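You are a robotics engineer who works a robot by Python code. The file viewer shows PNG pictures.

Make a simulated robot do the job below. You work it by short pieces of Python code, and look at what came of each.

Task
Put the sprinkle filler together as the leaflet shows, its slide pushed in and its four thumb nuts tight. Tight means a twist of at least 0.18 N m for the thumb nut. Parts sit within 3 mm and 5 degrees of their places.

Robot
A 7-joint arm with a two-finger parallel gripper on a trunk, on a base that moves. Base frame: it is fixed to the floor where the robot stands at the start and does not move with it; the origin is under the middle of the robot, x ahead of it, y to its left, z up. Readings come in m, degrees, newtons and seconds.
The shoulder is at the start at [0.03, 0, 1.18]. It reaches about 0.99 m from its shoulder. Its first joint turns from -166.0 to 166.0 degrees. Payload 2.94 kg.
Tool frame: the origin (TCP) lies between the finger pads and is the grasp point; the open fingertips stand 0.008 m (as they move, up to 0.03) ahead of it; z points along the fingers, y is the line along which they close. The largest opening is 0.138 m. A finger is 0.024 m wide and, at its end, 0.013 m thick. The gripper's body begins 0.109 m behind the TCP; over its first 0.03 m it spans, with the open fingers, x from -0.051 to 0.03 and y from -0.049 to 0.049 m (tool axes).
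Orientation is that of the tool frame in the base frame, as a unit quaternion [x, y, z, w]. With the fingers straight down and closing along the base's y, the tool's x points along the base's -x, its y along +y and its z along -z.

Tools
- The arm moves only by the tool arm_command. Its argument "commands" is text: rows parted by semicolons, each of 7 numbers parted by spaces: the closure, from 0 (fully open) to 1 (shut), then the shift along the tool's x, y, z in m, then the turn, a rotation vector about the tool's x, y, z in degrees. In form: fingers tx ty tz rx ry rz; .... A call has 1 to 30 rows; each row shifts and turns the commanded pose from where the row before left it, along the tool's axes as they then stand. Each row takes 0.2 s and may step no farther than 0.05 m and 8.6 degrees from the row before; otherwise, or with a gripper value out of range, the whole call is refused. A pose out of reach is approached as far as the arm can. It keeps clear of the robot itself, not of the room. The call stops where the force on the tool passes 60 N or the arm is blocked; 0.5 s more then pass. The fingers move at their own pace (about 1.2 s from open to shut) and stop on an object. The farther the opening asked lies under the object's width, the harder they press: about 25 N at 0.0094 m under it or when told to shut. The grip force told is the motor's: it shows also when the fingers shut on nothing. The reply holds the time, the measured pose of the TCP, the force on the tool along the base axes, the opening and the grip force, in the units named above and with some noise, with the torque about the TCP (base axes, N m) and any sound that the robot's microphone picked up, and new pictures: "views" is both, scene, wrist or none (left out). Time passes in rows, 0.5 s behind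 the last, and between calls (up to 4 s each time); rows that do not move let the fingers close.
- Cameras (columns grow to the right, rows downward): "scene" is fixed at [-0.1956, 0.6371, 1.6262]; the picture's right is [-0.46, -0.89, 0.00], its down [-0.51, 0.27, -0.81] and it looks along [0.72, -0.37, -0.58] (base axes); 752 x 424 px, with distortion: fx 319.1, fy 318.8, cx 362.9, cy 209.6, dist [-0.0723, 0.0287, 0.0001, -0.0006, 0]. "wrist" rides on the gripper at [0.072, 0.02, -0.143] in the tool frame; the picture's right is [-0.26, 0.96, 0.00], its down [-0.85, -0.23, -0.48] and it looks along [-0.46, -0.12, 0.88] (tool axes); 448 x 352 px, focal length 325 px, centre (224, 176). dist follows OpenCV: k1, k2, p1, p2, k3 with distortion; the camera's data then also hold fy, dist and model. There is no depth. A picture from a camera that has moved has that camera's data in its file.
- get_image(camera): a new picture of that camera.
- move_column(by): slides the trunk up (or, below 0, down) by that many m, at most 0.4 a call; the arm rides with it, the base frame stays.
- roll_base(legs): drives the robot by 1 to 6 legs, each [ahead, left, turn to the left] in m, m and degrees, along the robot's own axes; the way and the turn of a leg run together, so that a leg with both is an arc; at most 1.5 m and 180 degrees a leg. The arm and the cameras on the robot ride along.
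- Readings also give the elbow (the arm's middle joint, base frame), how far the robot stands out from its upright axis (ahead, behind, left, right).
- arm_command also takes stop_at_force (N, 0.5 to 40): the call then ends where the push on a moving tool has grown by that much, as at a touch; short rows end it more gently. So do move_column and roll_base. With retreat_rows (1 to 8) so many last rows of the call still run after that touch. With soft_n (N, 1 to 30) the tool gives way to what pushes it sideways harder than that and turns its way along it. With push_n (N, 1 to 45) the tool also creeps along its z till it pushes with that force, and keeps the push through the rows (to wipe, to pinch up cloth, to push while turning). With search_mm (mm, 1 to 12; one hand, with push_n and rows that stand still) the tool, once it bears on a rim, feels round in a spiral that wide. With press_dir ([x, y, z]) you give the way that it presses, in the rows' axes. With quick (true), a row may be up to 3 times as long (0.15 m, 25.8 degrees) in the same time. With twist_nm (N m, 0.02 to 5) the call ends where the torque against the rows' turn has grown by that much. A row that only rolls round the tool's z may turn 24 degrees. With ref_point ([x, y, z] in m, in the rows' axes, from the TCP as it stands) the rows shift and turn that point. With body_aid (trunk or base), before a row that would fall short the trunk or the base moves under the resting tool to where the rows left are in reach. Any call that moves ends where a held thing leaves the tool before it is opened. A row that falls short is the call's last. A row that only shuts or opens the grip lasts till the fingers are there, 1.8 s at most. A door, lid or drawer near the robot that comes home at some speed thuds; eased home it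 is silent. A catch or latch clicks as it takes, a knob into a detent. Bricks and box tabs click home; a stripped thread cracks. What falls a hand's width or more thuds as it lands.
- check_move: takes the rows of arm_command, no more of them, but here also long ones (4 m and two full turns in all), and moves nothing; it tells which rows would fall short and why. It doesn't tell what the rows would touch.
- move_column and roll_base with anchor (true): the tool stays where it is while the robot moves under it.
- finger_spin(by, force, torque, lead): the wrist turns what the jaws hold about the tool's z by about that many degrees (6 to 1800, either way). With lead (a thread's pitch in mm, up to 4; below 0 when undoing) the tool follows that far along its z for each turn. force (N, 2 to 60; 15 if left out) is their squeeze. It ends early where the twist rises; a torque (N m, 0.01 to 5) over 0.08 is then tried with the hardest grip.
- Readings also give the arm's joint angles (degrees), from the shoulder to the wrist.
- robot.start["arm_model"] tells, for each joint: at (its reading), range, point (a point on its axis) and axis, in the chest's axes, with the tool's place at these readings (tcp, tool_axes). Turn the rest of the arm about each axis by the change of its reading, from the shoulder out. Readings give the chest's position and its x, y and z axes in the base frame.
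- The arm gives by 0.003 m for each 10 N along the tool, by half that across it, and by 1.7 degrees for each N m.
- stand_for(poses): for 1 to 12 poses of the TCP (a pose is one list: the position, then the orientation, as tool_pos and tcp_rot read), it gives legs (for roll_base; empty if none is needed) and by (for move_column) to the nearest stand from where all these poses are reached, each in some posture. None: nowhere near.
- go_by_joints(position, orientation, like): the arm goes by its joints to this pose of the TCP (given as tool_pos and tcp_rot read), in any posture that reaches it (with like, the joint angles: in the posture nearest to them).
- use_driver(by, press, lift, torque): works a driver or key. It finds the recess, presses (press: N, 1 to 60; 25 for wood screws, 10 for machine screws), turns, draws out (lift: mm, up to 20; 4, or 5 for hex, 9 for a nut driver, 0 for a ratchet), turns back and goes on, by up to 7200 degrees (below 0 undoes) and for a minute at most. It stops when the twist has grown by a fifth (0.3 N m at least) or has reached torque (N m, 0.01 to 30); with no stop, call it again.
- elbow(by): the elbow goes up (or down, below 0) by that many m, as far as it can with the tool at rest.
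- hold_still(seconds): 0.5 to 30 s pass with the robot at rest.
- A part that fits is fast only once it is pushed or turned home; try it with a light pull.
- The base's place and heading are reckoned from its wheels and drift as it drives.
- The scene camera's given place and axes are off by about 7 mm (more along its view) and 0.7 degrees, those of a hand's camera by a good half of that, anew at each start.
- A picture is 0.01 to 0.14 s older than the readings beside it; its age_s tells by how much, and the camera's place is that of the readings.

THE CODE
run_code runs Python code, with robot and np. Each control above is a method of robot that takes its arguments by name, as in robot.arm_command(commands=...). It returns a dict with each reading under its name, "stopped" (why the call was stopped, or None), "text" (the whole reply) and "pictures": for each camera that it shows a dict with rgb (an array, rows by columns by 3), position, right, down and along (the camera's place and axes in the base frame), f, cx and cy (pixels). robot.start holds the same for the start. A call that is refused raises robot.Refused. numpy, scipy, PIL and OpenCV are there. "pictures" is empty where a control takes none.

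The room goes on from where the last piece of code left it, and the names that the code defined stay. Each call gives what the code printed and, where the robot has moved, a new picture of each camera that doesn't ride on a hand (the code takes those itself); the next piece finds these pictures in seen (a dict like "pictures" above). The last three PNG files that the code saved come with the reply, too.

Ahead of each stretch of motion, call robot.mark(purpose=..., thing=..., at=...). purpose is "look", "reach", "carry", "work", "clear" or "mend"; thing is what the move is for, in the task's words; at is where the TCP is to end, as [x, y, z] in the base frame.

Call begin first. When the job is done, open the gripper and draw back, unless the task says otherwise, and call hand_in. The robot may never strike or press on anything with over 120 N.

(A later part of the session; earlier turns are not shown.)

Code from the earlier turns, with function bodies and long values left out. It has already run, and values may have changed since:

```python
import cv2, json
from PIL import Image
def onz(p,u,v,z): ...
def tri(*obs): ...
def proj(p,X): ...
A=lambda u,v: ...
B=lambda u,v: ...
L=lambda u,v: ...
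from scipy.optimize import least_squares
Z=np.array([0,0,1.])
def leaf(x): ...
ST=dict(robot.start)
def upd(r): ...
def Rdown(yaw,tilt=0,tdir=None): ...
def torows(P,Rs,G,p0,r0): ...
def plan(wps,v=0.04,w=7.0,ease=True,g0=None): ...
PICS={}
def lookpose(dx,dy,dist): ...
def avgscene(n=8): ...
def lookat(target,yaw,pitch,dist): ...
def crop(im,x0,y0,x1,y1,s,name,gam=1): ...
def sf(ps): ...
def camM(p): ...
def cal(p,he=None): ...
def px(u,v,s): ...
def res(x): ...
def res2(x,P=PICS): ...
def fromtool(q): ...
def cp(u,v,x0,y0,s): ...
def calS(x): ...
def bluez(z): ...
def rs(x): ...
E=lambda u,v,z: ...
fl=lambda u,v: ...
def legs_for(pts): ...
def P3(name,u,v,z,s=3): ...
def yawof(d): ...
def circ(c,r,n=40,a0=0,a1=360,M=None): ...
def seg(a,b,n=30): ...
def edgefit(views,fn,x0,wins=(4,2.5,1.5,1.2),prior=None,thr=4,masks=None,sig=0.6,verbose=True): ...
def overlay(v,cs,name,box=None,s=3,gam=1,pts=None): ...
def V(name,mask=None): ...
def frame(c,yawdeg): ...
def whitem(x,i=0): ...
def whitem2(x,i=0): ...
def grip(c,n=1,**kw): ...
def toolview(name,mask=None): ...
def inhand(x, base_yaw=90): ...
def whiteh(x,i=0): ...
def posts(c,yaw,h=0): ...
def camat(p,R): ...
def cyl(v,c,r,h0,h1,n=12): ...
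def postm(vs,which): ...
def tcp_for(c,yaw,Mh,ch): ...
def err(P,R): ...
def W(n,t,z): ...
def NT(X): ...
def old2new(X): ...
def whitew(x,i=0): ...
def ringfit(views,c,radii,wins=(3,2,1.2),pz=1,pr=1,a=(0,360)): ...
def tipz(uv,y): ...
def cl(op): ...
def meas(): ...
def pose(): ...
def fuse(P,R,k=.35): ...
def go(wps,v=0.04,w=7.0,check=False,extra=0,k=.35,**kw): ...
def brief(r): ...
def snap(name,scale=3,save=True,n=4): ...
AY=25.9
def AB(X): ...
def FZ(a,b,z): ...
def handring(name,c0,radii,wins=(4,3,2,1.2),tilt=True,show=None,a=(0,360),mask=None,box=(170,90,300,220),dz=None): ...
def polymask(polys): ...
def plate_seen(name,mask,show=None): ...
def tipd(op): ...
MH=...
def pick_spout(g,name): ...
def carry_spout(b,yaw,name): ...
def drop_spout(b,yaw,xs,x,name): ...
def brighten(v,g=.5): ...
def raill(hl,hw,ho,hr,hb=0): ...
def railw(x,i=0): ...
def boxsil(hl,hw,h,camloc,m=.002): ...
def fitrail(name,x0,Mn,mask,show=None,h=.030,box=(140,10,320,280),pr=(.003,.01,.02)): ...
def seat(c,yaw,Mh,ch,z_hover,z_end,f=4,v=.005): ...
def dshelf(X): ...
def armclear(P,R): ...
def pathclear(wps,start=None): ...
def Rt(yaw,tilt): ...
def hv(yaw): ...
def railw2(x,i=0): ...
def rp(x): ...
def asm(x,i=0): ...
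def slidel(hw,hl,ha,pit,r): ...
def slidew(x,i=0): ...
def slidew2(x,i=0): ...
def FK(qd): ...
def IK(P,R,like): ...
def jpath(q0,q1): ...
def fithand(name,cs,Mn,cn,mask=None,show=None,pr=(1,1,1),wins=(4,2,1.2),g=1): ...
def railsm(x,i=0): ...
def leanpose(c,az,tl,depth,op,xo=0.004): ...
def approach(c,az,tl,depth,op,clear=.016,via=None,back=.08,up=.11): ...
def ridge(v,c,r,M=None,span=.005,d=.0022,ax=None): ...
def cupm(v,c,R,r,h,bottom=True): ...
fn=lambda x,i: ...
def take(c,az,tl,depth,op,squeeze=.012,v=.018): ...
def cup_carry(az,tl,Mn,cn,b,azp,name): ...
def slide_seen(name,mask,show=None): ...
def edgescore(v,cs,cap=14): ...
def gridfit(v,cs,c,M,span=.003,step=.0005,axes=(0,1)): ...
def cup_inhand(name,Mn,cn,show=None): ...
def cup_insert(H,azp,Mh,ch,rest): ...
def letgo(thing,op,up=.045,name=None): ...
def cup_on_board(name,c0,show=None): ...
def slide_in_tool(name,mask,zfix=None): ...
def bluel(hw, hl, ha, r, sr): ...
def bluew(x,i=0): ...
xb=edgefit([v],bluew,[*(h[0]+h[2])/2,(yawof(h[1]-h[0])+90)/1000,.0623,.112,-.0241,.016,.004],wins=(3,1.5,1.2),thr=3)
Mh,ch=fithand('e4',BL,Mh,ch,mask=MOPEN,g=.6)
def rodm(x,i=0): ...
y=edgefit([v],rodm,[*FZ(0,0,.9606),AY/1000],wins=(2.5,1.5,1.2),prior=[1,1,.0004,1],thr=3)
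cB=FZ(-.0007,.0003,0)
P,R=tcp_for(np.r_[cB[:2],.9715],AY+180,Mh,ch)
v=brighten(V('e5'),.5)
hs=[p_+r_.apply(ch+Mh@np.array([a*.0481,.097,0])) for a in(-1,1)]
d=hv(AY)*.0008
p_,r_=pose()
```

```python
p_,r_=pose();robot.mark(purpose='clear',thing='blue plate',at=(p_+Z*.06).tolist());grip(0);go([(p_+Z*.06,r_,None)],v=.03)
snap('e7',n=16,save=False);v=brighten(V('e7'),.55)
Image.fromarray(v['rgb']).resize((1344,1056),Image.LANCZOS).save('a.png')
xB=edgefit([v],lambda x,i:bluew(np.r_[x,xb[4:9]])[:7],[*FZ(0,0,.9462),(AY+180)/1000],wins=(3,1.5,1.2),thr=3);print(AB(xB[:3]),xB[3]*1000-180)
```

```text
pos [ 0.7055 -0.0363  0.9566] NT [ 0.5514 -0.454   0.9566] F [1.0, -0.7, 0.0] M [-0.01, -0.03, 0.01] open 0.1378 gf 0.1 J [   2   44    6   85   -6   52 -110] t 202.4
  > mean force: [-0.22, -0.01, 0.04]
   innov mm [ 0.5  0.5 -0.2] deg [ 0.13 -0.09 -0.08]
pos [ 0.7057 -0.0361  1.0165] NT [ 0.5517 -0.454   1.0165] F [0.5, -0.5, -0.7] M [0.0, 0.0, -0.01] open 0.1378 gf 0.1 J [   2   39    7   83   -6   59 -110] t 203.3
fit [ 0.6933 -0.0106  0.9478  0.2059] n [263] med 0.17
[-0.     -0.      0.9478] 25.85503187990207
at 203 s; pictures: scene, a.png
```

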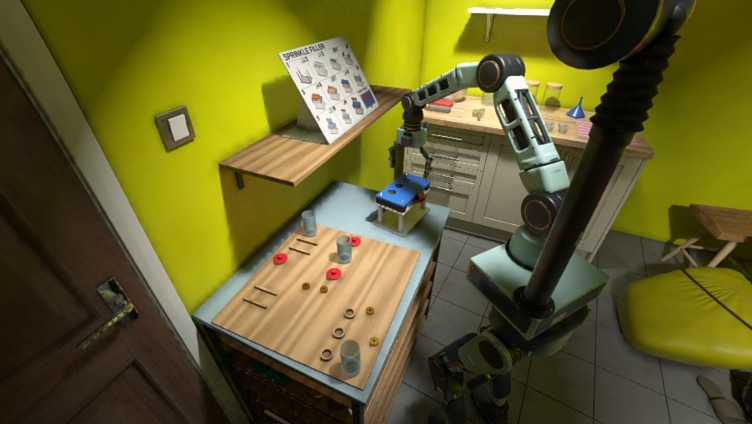

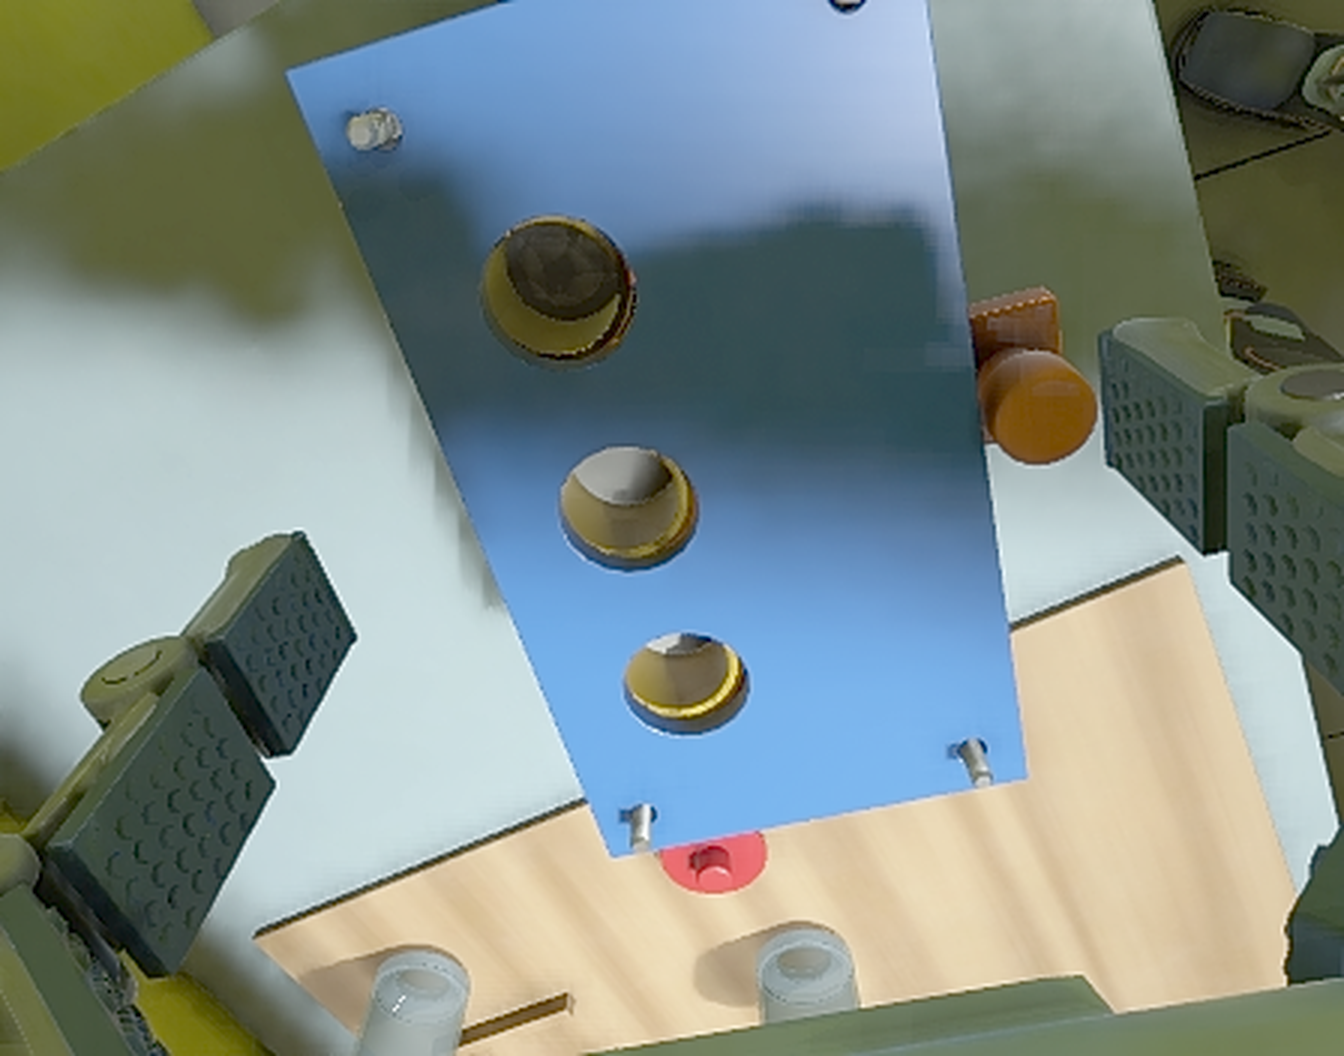

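```python
snap('f0',n=6)
s=robot.get_image(camera='scene')['pictures']['scene']['rgb']
crop(s,250,60,560,300,4,'sc.png')
print(ST['text'])
Image.fromarray(PICS['leaf1']['rgb']).resize((1344,1056),Image.BICUBIC).save('lf.png')
```

```text
clock: 203.3
tool_pos: [0.7058, -0.0361, 1.0164]
tcp_rot: [0.846, -0.533, 0.005, 0.001]
ft_force: [0.5, -0.5, -0.7]
wrist_torque: [0.0, 0.0, -0.01]
opening: 0.1378
gripper_force: 0.1
joint angles: [2.2, 38.7, 7.4, 82.7, -5.9, 58.7, -110.5]
elbow: [0.3874, -0.0585, 1.4414]
joints allow a turn about the tool's z of: [320.0, -90.0]
trunk travel left (down, up): [-0.4, 0.054]
robot x, y, heading: [0.1057, -0.0427, -1.7]
stands out: [0.684, 0.283, 0.283, 0.283]
chest position: [0.1052, -0.0435, 1.1799]
chest axes: [[0.9996, -0.0275, -0.0001], [0.0275, 0.9996, -0.0001], [0.0001, 0.0001, 1.0]]
at 203 s; pictures: f0.png, sc.png, lf.png
```

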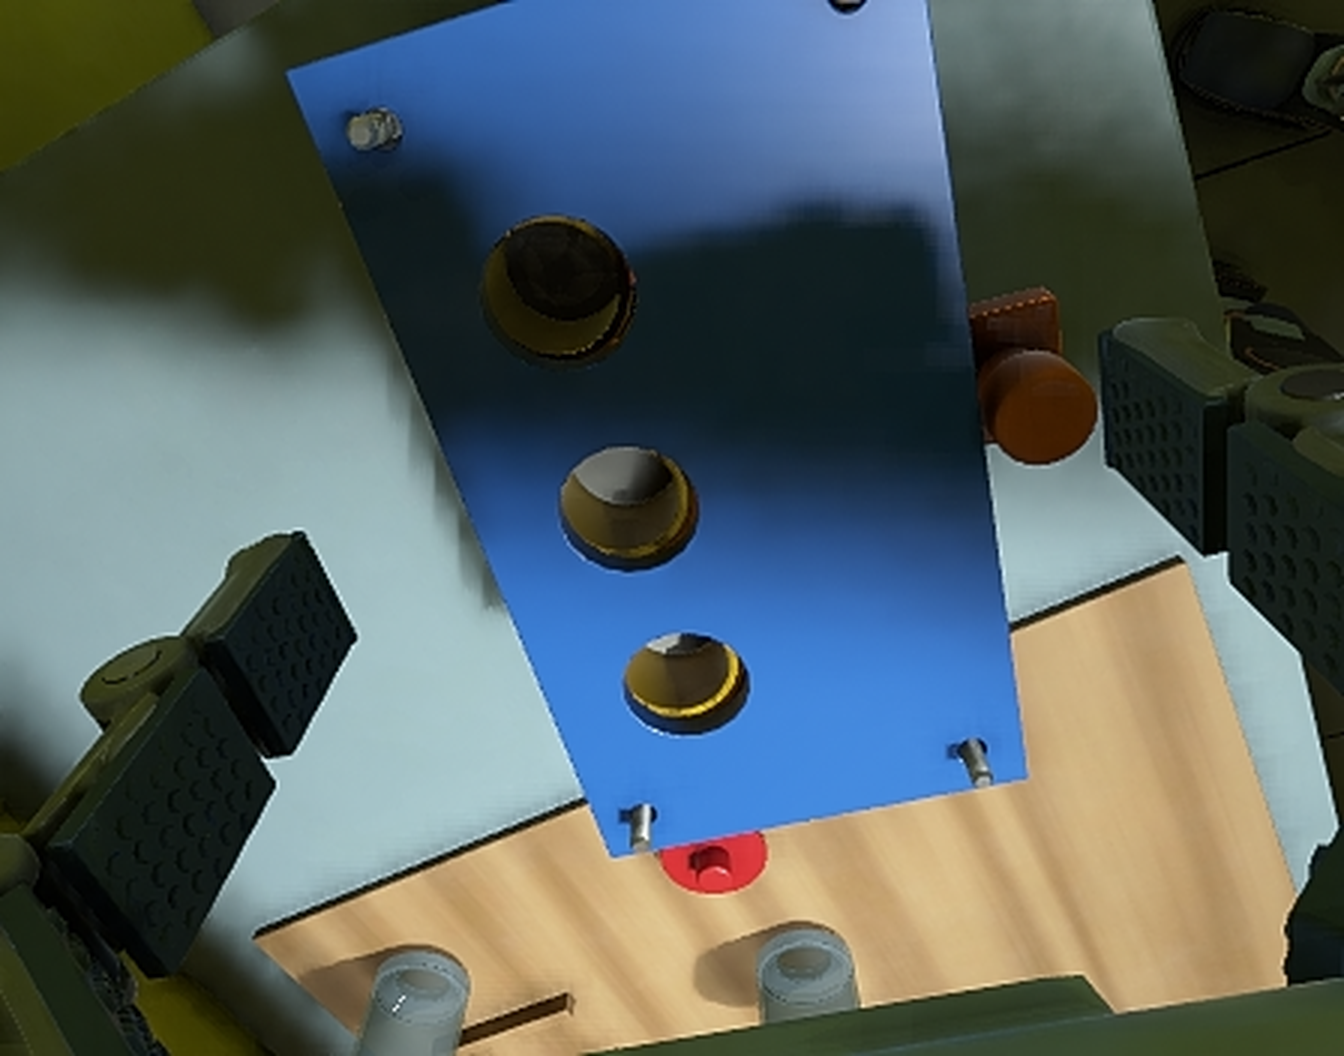

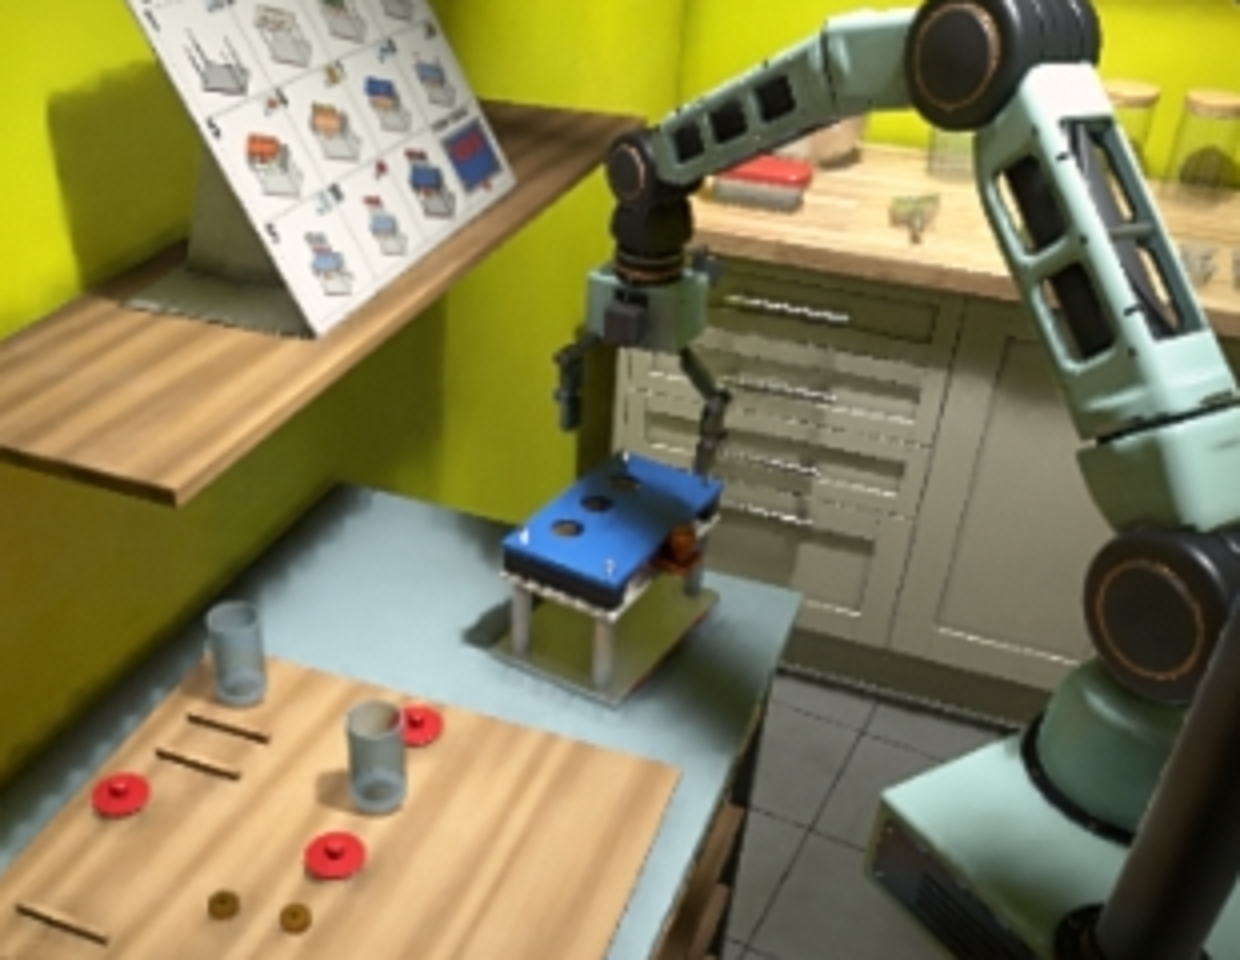

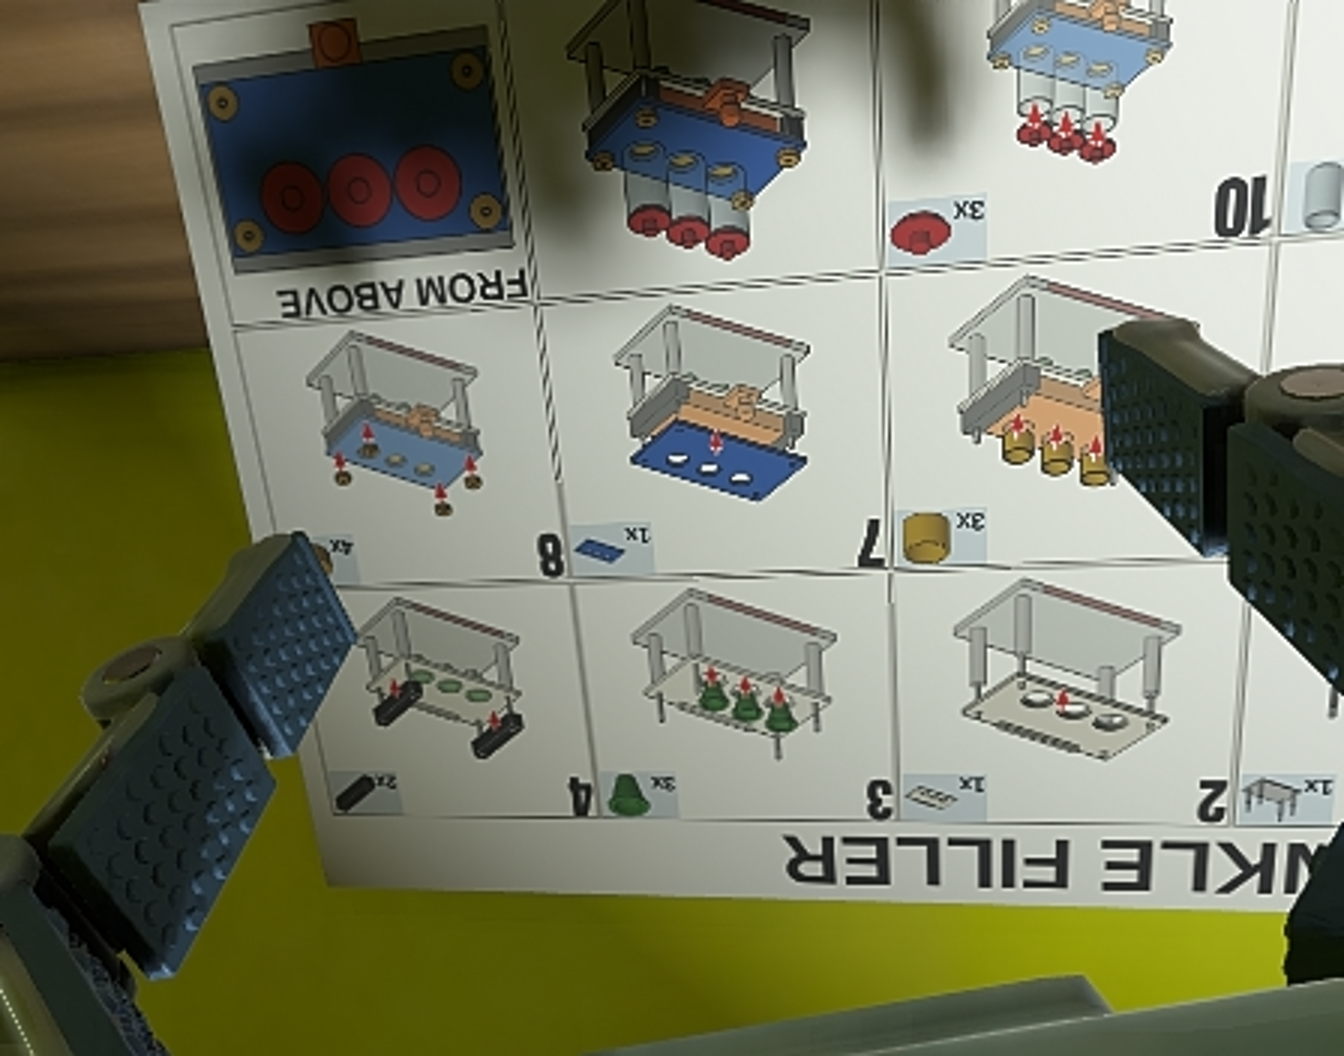

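```python
print(xb, xB)
snap('f0',n=16)
v=V('f0')
cs=[circ(FZ(.024,b,.947),.0171) for b in(-.0548,0,.0548)]+[circ(FZ(.024,b,.941),.0171) for b in(-.0548,0,.0548)]
overlay(v,[],'o1.png',box=(150,60,260,255),s=7,gam=.55)
overlay(v,cs,'o2.png',box=(150,60,260,255),s=7,gam=.55)
overlay(v,[],'o3.png',box=(300,80,380,170),s=10,gam=.55)
```

```text
[ 0.4734  0.2714  0.8148  0.0392  0.0622  0.1116 -0.024   0.0171  0.0038] [ 0.6933 -0.0106  0.9478  0.2059]
at 203 s; pictures: o1.png, o2.png, o3.png
```

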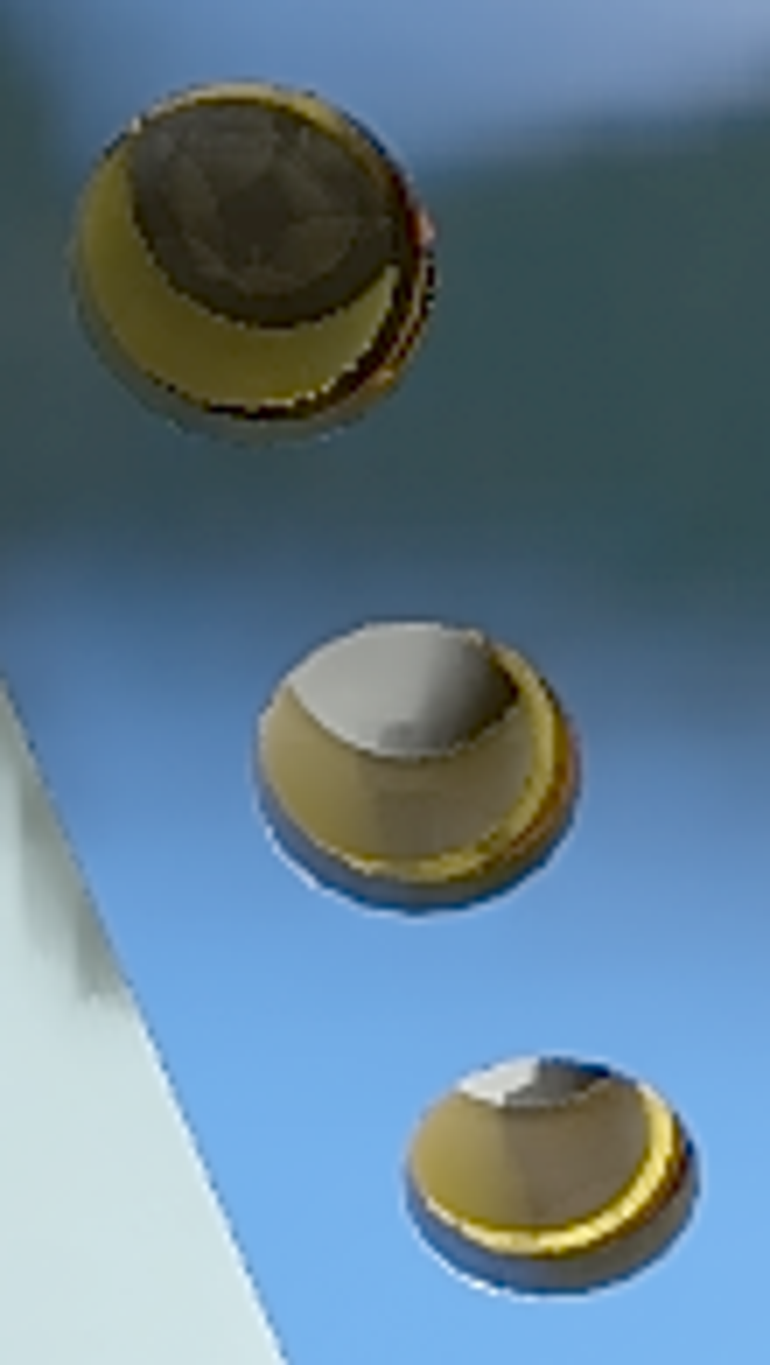

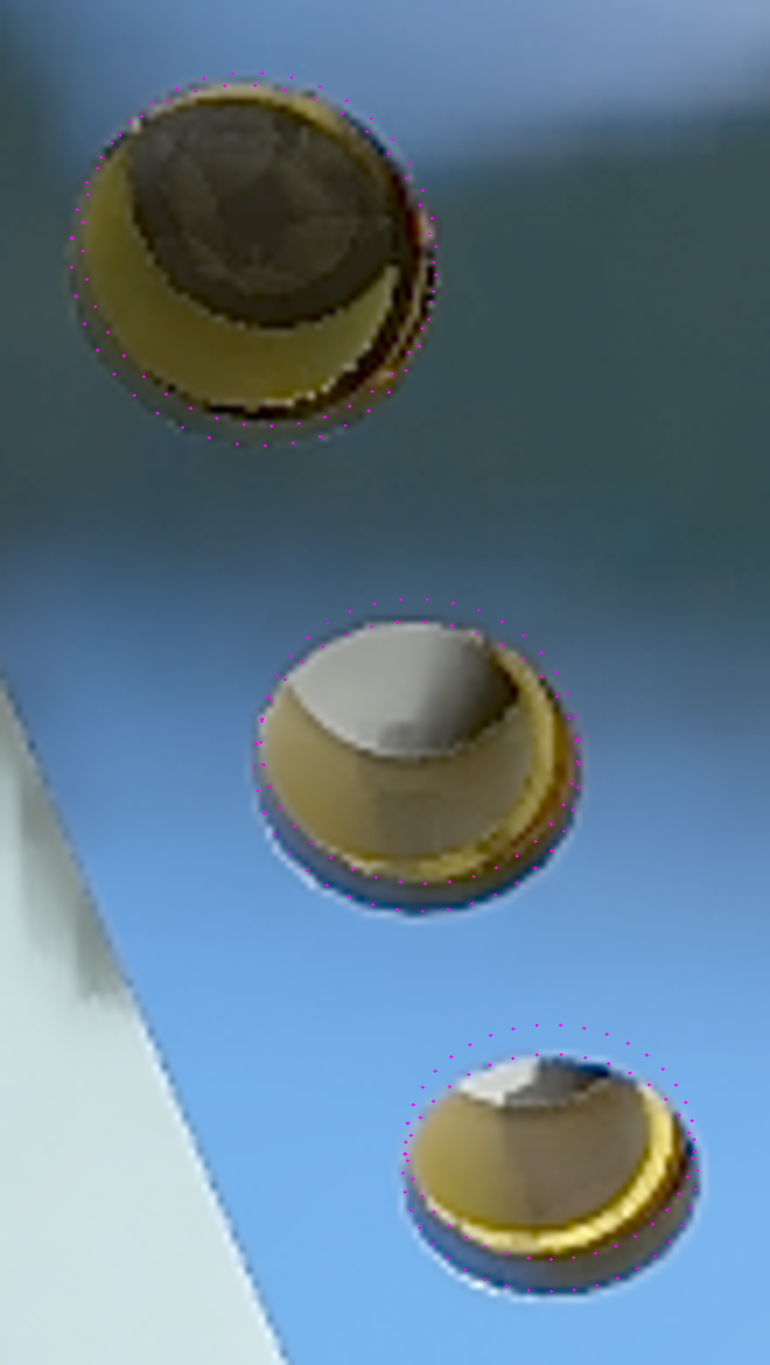

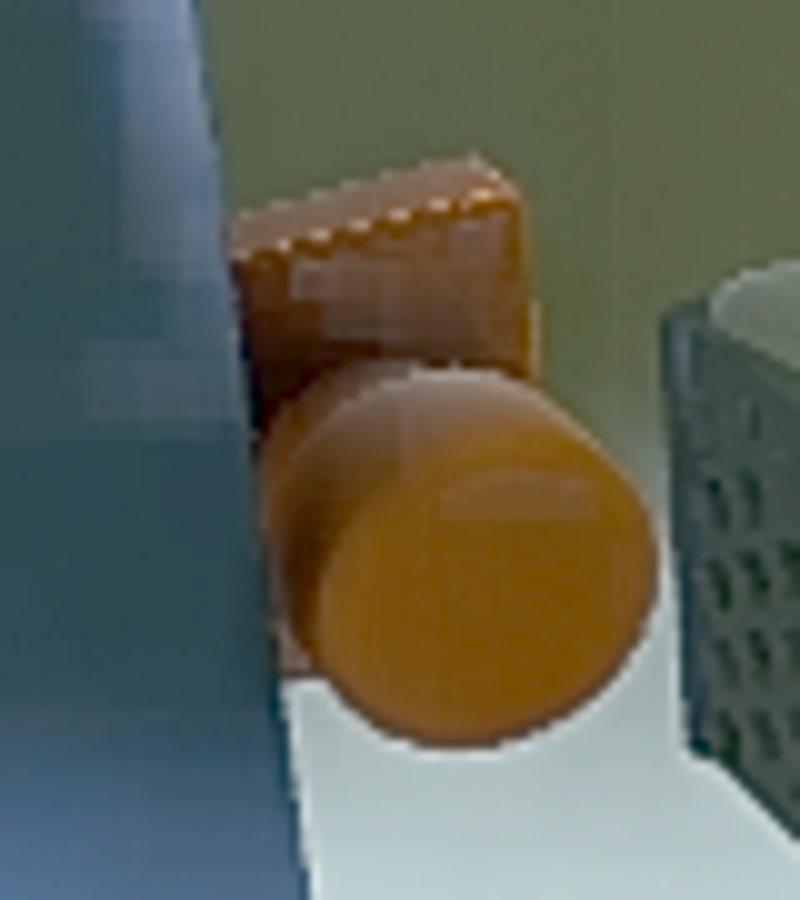

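```python
def pt(v,u,w,z,box,s): return onz(v,box[0]+(u+.5)/s-.5,box[1]+(w+.5)/s-.5,z)
def cfit(P,r=None):
    P=np.array(P)[:,:2];c0=P.mean(0)
    if r is None:
        f=least_squares(lambda x:np.linalg.norm(P-x[:2],axis=1)-x[2],[*c0,.015]);return f.x,np.std(f.fun)
tops=[[(392,270),(385,320),(335,380),(270,402),(210,402),(160,115),(230,100),(300,108),(360,150)],[(545,770),(525,815),(480,850),(430,862),(370,858),(535,710),(510,675)],[(648,1140),(635,1180),(590,1215),(530,1228),(470,1218),(635,1095)]]
bots=[[(128,160),(140,240),(200,305),(270,327),(340,308),(390,268)],[(292,688),(330,730),(400,757),(460,745),(515,700)],[(458,1088),(520,1107),(575,1098),(610,1078)]]
for t,b in zip(tops,bots):
    print(cfit([AB(pt(v,*u,.9385,(150,60),7)) for u in t]),cfit([AB(pt(v,*u,.911,(150,60),7)) for u in b]))
xB2=edgefit([v],lambda x,i:bluew(np.r_[x,xb[4:9]]),xB,wins=(2.5,1.5,1.2));print(AB(xB2[:3]))
kn=[(320,610),(350,700),(450,745),(560,722),(635,640),(657,560),(625,470),(540,432),(400,475)]
print(cfit([AB(pt(v,*u,.948,(300,80),10)) for u in kn]))
```

```text
(array([ 0.0261, -0.0547,  0.0151]), np.float64(0.0002830028545985908)) (array([ 0.0261, -0.0551,  0.0154]), np.float64(0.00016112363270025622))
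(array([0.025, 0.002, 0.014]), np.float64(0.0001796918504767141)) (array([0.0272, 0.0006, 0.015 ]), np.float64(0.00010530277626905526))
(array([0.0264, 0.0547, 0.0141]), np.float64(0.00020524223699388197)) (array([0.0268, 0.0547, 0.0152]), np.float64(2.893647795512255e-05))
fit [ 0.6932 -0.0106  0.9477  0.2058] n [304] med 0.19
[-0.0001  0.      0.9477]
(array([-0.0769,  0.0015,  0.0117]), np.float64(0.00016221226936526142))
at 203 s; pictures: none, as the robot has not moved
```

```python
Rk=Rdown(AY)
Pk=FZ(-.080,0,.964)
robot.mark(purpose='reach',thing='slide',at=Pk.tolist())
wps=[(FZ(-.06,-.005,1.015),Rdown(AY+40),cl(.075)),(FZ(-.080,0,.989),Rk,cl(.042))]
pathclear(wps)
go(wps,v=.03,w=8)
snap('f1',n=8)
v=V('f1',MH if False else None)
print([ (k,globals()[k].sum()) for k in('MOPEN','MH','MG','MC')])
```

```text
forearm, hand axis, camera, reach
 [[0.1707 0.1461 0.1818 0.5783]
 [0.219  0.201  0.2849 0.5161]]
   innov mm [-0.4 -0.9  0.5] deg [-0.27 -0.03  0.09]
pos [ 0.6212 -0.0458  0.9892] NT [ 0.478  -0.4114  0.9892] F [-0.4, 0.3, 0.6] M [0.01, 0.01, 0.04] open 0.0423 gf 0.1 J [-10  30 -11 104   7  47 -32] t 206.3
[('MOPEN', np.int64(27100)), ('MH', np.int64(34342)), ('MG', np.int64(59142)), ('MC', np.int64(38810))]
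at 206 s; pictures: scene, f1.png
```

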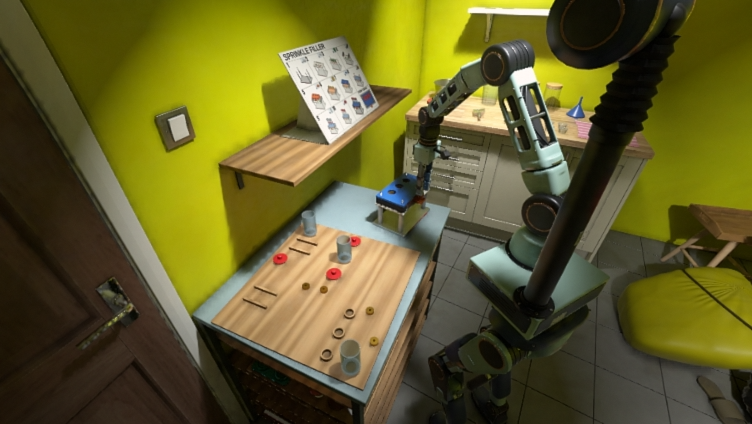

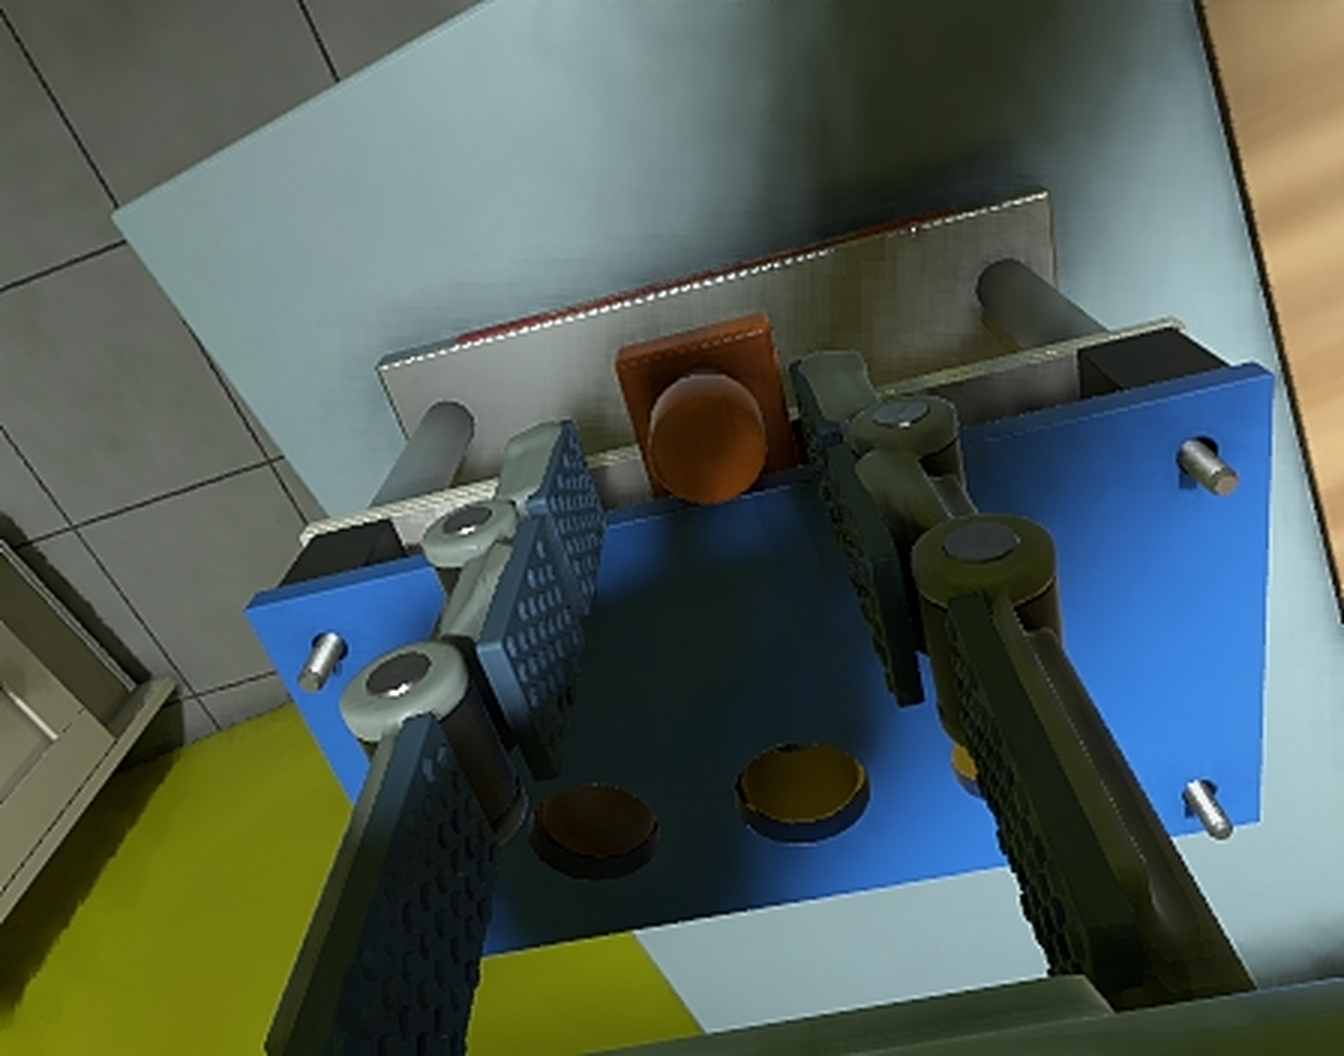

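```python
M42=polymask([[(500,440),(570,410),(615,520),(565,790),(535,830),(470,1056),(250,1056),(335,700),(420,530)],[(785,360),(865,345),(965,420),(1065,560),(1260,990),(1344,960),(1344,1056),(580,1056),(1040,970),(890,710)]])
v=brighten(V('f1',M42),.7)
xB3=edgefit([v],lambda x,i:bluew(np.r_[x,xb[4:9]]),xB,wins=(2.5,1.5,1.2));print(AB(xB3[:3]),xB3[3])
kn=[(652,445),(665,480),(710,503),(750,487),(765,450),(750,412),(705,396),(668,410)]
print(cfit([AB(P3('f1',*u,.948)) for u in kn]))
def knob(x,i=0):
    vv=[V('f0'),V('f1')][i];c=FZ(x[0],x[1],x[2]);return [circ(c,x[3],40)]
xk=edgefit([brighten(V('f0'),.6),brighten(V('f1',M42),.6)],knob,[-.0765,0.0005,.948,.012],wins=(2,1.5,1.2),thr=3)
overlay(V('f1'),knob(xk,1),'o1.png',box=(190,95,280,185),s=10,gam=.55)
for u in [(617,362),(768,326)]: print(AB(P3('f1',*u,.925)))
```

```text
fit [ 0.6926 -0.0098  0.9485  0.2056] n [218] med 0.21
[-0.0003  0.001   0.9485] 0.2056017418831149
(array([-0.0741,  0.0011,  0.0119]), np.float64(0.00030263639025233843))
fit [-0.0771  0.0013  0.9482  0.0122] n [27, 22] med 0.31
[-0.0899 -0.0153  0.925 ]
[-0.0893  0.0188  0.925 ]
at 206 s; pictures: o1.png
```

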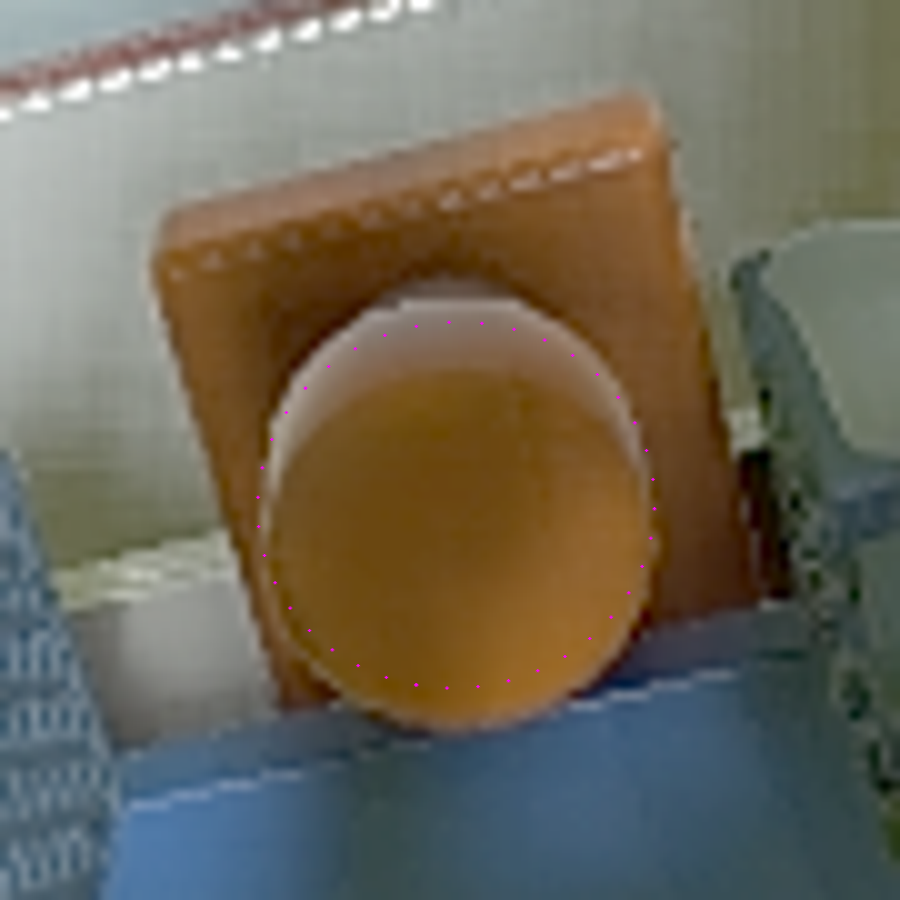

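```python
go([(FZ(-.080,.001,.968),Rk,cl(.036))],v=.02,k=0)
grip(cl(.0205))
snap('f2',n=8)
```

```text
innov mm [-0.8 -1.3 -0.5] deg [-0.3  -0.04  0.15]
pos [ 0.6209 -0.0446  0.968 ] NT [ 0.4785 -0.4103  0.968 ] F [0.1, -0.7, 0.1] M [0.01, -0.02, -0.03] open 0.0361 gf 0.0 J [-11  32 -12 105   9  44 -33] t 207.2
pos [ 0.6209 -0.0446  0.968 ] NT [ 0.4785 -0.4103  0.968 ] F [-1.0, 0.6, 0.4] M [-0.06, -0.04, 0.04] open 0.0238 gf 7.5 J [-11  32 -12 105   9  44 -33] t 208.0
  > mean force: [0.04, 0.24, 0.29]
at 208 s; pictures: scene, f2.png
```

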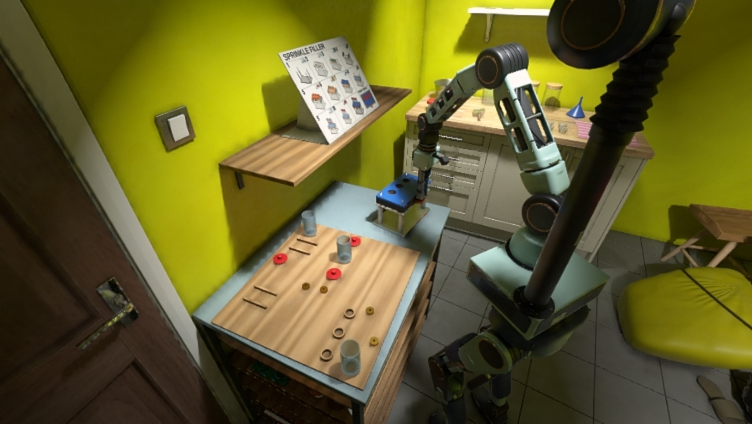

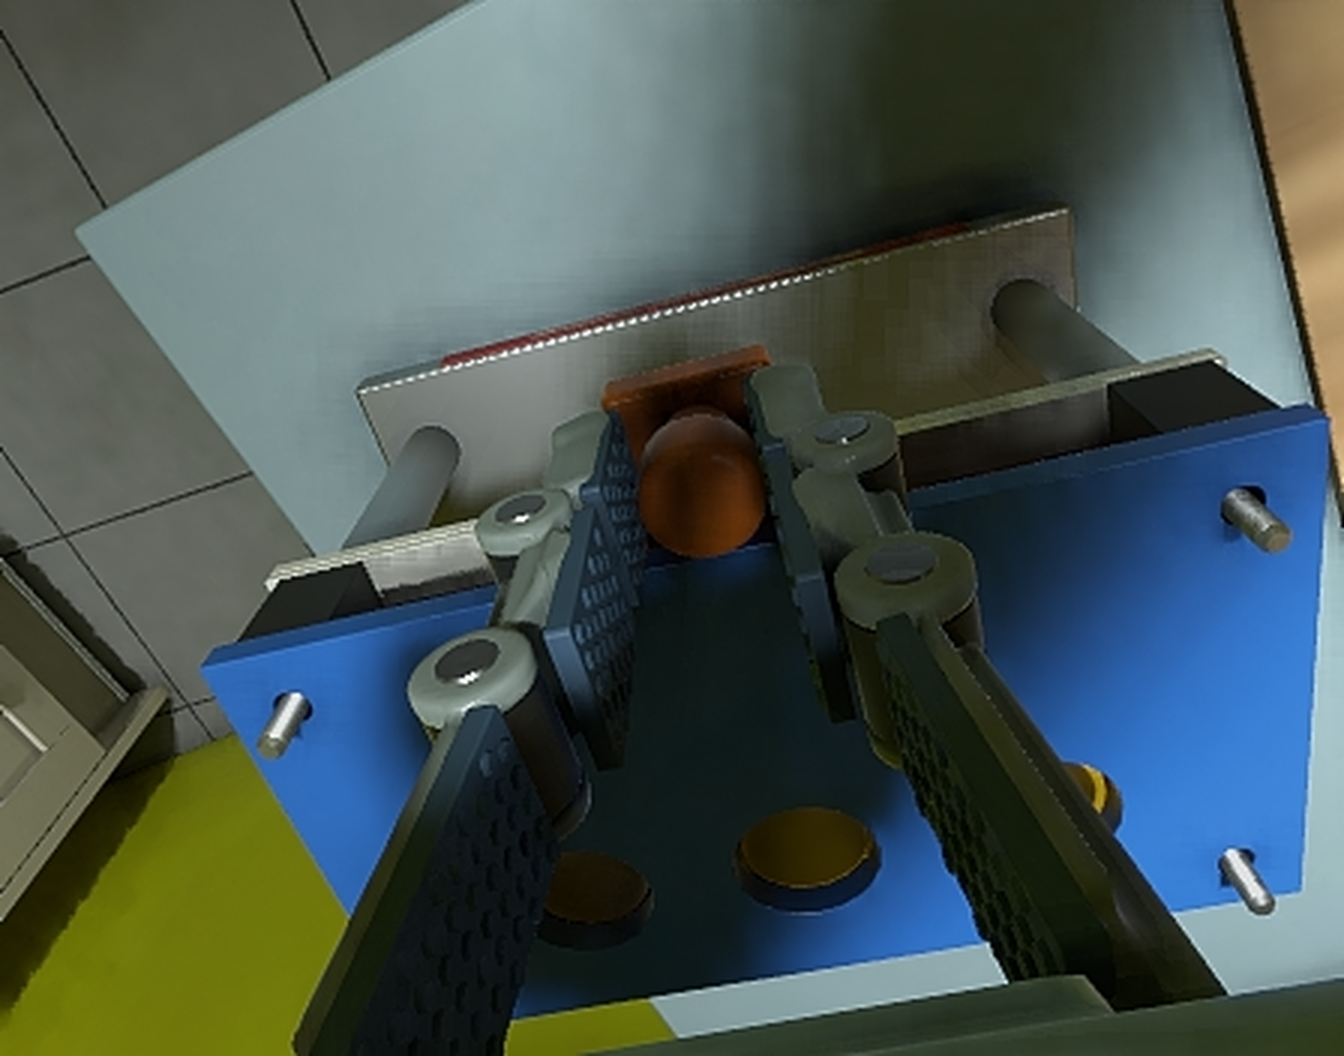

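```python
P=FZ(-.0818,.001,.968)
robot.mark(purpose='work',thing='slide',at=P.tolist())
go([(P,Rk,None)],v=.001,k=0)
snap('f3',n=8)
def shift(n0,n1,box):
    x0,y0,x1,y1=[int(q/3) for q in box];g=lambda n:cv2.GaussianBlur(PICS[n]['rgb'][y0:y1,x0:x1].astype(np.float32).mean(2),(0,0),.7)
    w=np.eye(2,3,dtype=np.float32);cv2.findTransformECC(g(n0),g(n1),w,cv2.MOTION_TRANSLATION,(3,200,1e-6),None,1);return w[:,2]
for nm,b in dict(knob=(650,390,745,550),tab=(620,335,745,400),rodFL=(1200,470,1310,570),rodFR=(240,670,330,770),white=(960,330,1240,410),base=(950,190,1090,330),blue=(190,600,330,690)).items():print(nm,shift('f2','f3',b))
print(proj(V('f2'),[FZ(-.05,0,.95),FZ(-.049,0,.95)]))
```

```text
innov mm [-0.6 -0.7 -0.3] deg [-0.28 -0.09  0.15]
pos [ 0.6193 -0.0454  0.968 ] NT [ 0.4767 -0.4099  0.968 ] F [-0.1, 0.4, -0.1] M [0.01, -0.03, 0.0] open 0.0238 gf 7.1 J [-11  32 -12 105   9  44 -33] t 208.7
knob [ 0.0264 -0.0064]
tab [ 0.2871 -0.0682]
rodFL [-1.2927  2.4327]
rodFR [0.1283 1.8383]
white [-0.8281  2.2072]
base [-0.6533  1.4941]
blue [0.0304 1.989 ]
[[243.0343 202.3878]
 [243.424  203.7533]]
at 209 s; pictures: scene, f3.png
```

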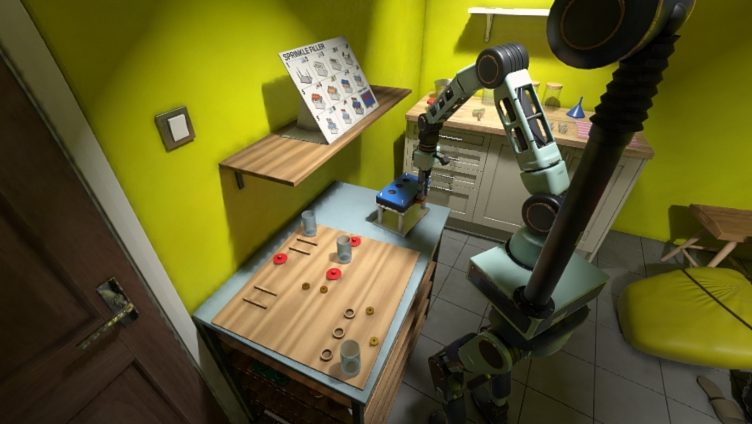

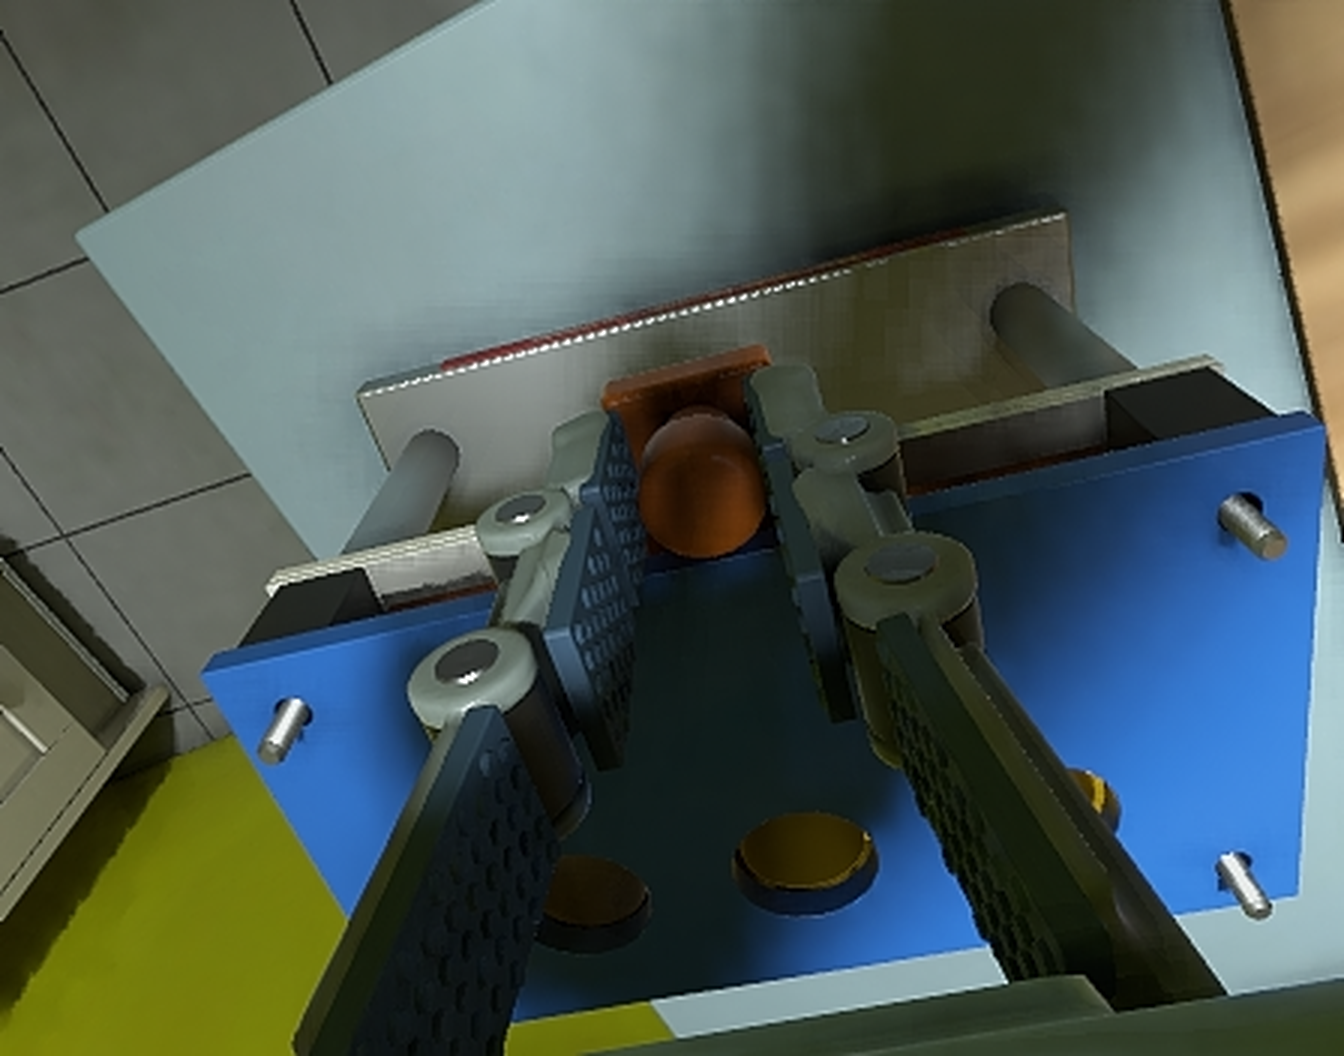

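```python
p_,r_=pose()
robot.mark(purpose='clear',thing='slide',at=(p_+Z*.04).tolist())
grip(cl(.042))
n3=W(.480,.0745,.82)
Rn=Rdown(75)
robot.mark(purpose='reach',thing='thumb nut',at=(n3+Z*.02).tolist())
wps=[(p_+Z*.035-hv(AY)*.002,r_,None),(W(.46,-.30,1.02),Rdown(36),None),(W(.475,-.02,.95),Rdown(68),None),(W(.480,.0745,.868),Rn,cl(.044))]
pathclear(wps)
go(wps,v=.042,w=8)
snap('g1',n=8)
```

```text
pos [ 0.6193 -0.0454  0.968 ] NT [ 0.4767 -0.4099  0.968 ] F [0.5, -0.6, -0.1] M [0.0, 0.01, -0.03] open 0.0424 gf 0.1 J [-11  32 -12 105   9  44 -33] t 209.5
  > mean force: [0.0, -0.06, 0.0]
forearm, hand axis, camera, reach
 [[0.2249 0.2213 0.3036 0.4902]
 [0.2355 0.2232 0.3036 0.4902]
 [0.2241 0.223  0.3141 0.426 ]
 [0.2201 0.2201 0.3141 0.439 ]]
   innov mm [-1.   0.3  0.2] deg [-0.09 -0.17  0.  ]
pos [0.3329 0.3457 0.8681] NT [0.4798 0.0748 0.8681] F [0.6, -0.2, 0.6] M [0.03, -0.02, 0.0] open 0.0437 gf 0.1 J [-61  39   5 115  -7  26  -5] t 213.1
at 213 s; pictures: scene, g1.png
```

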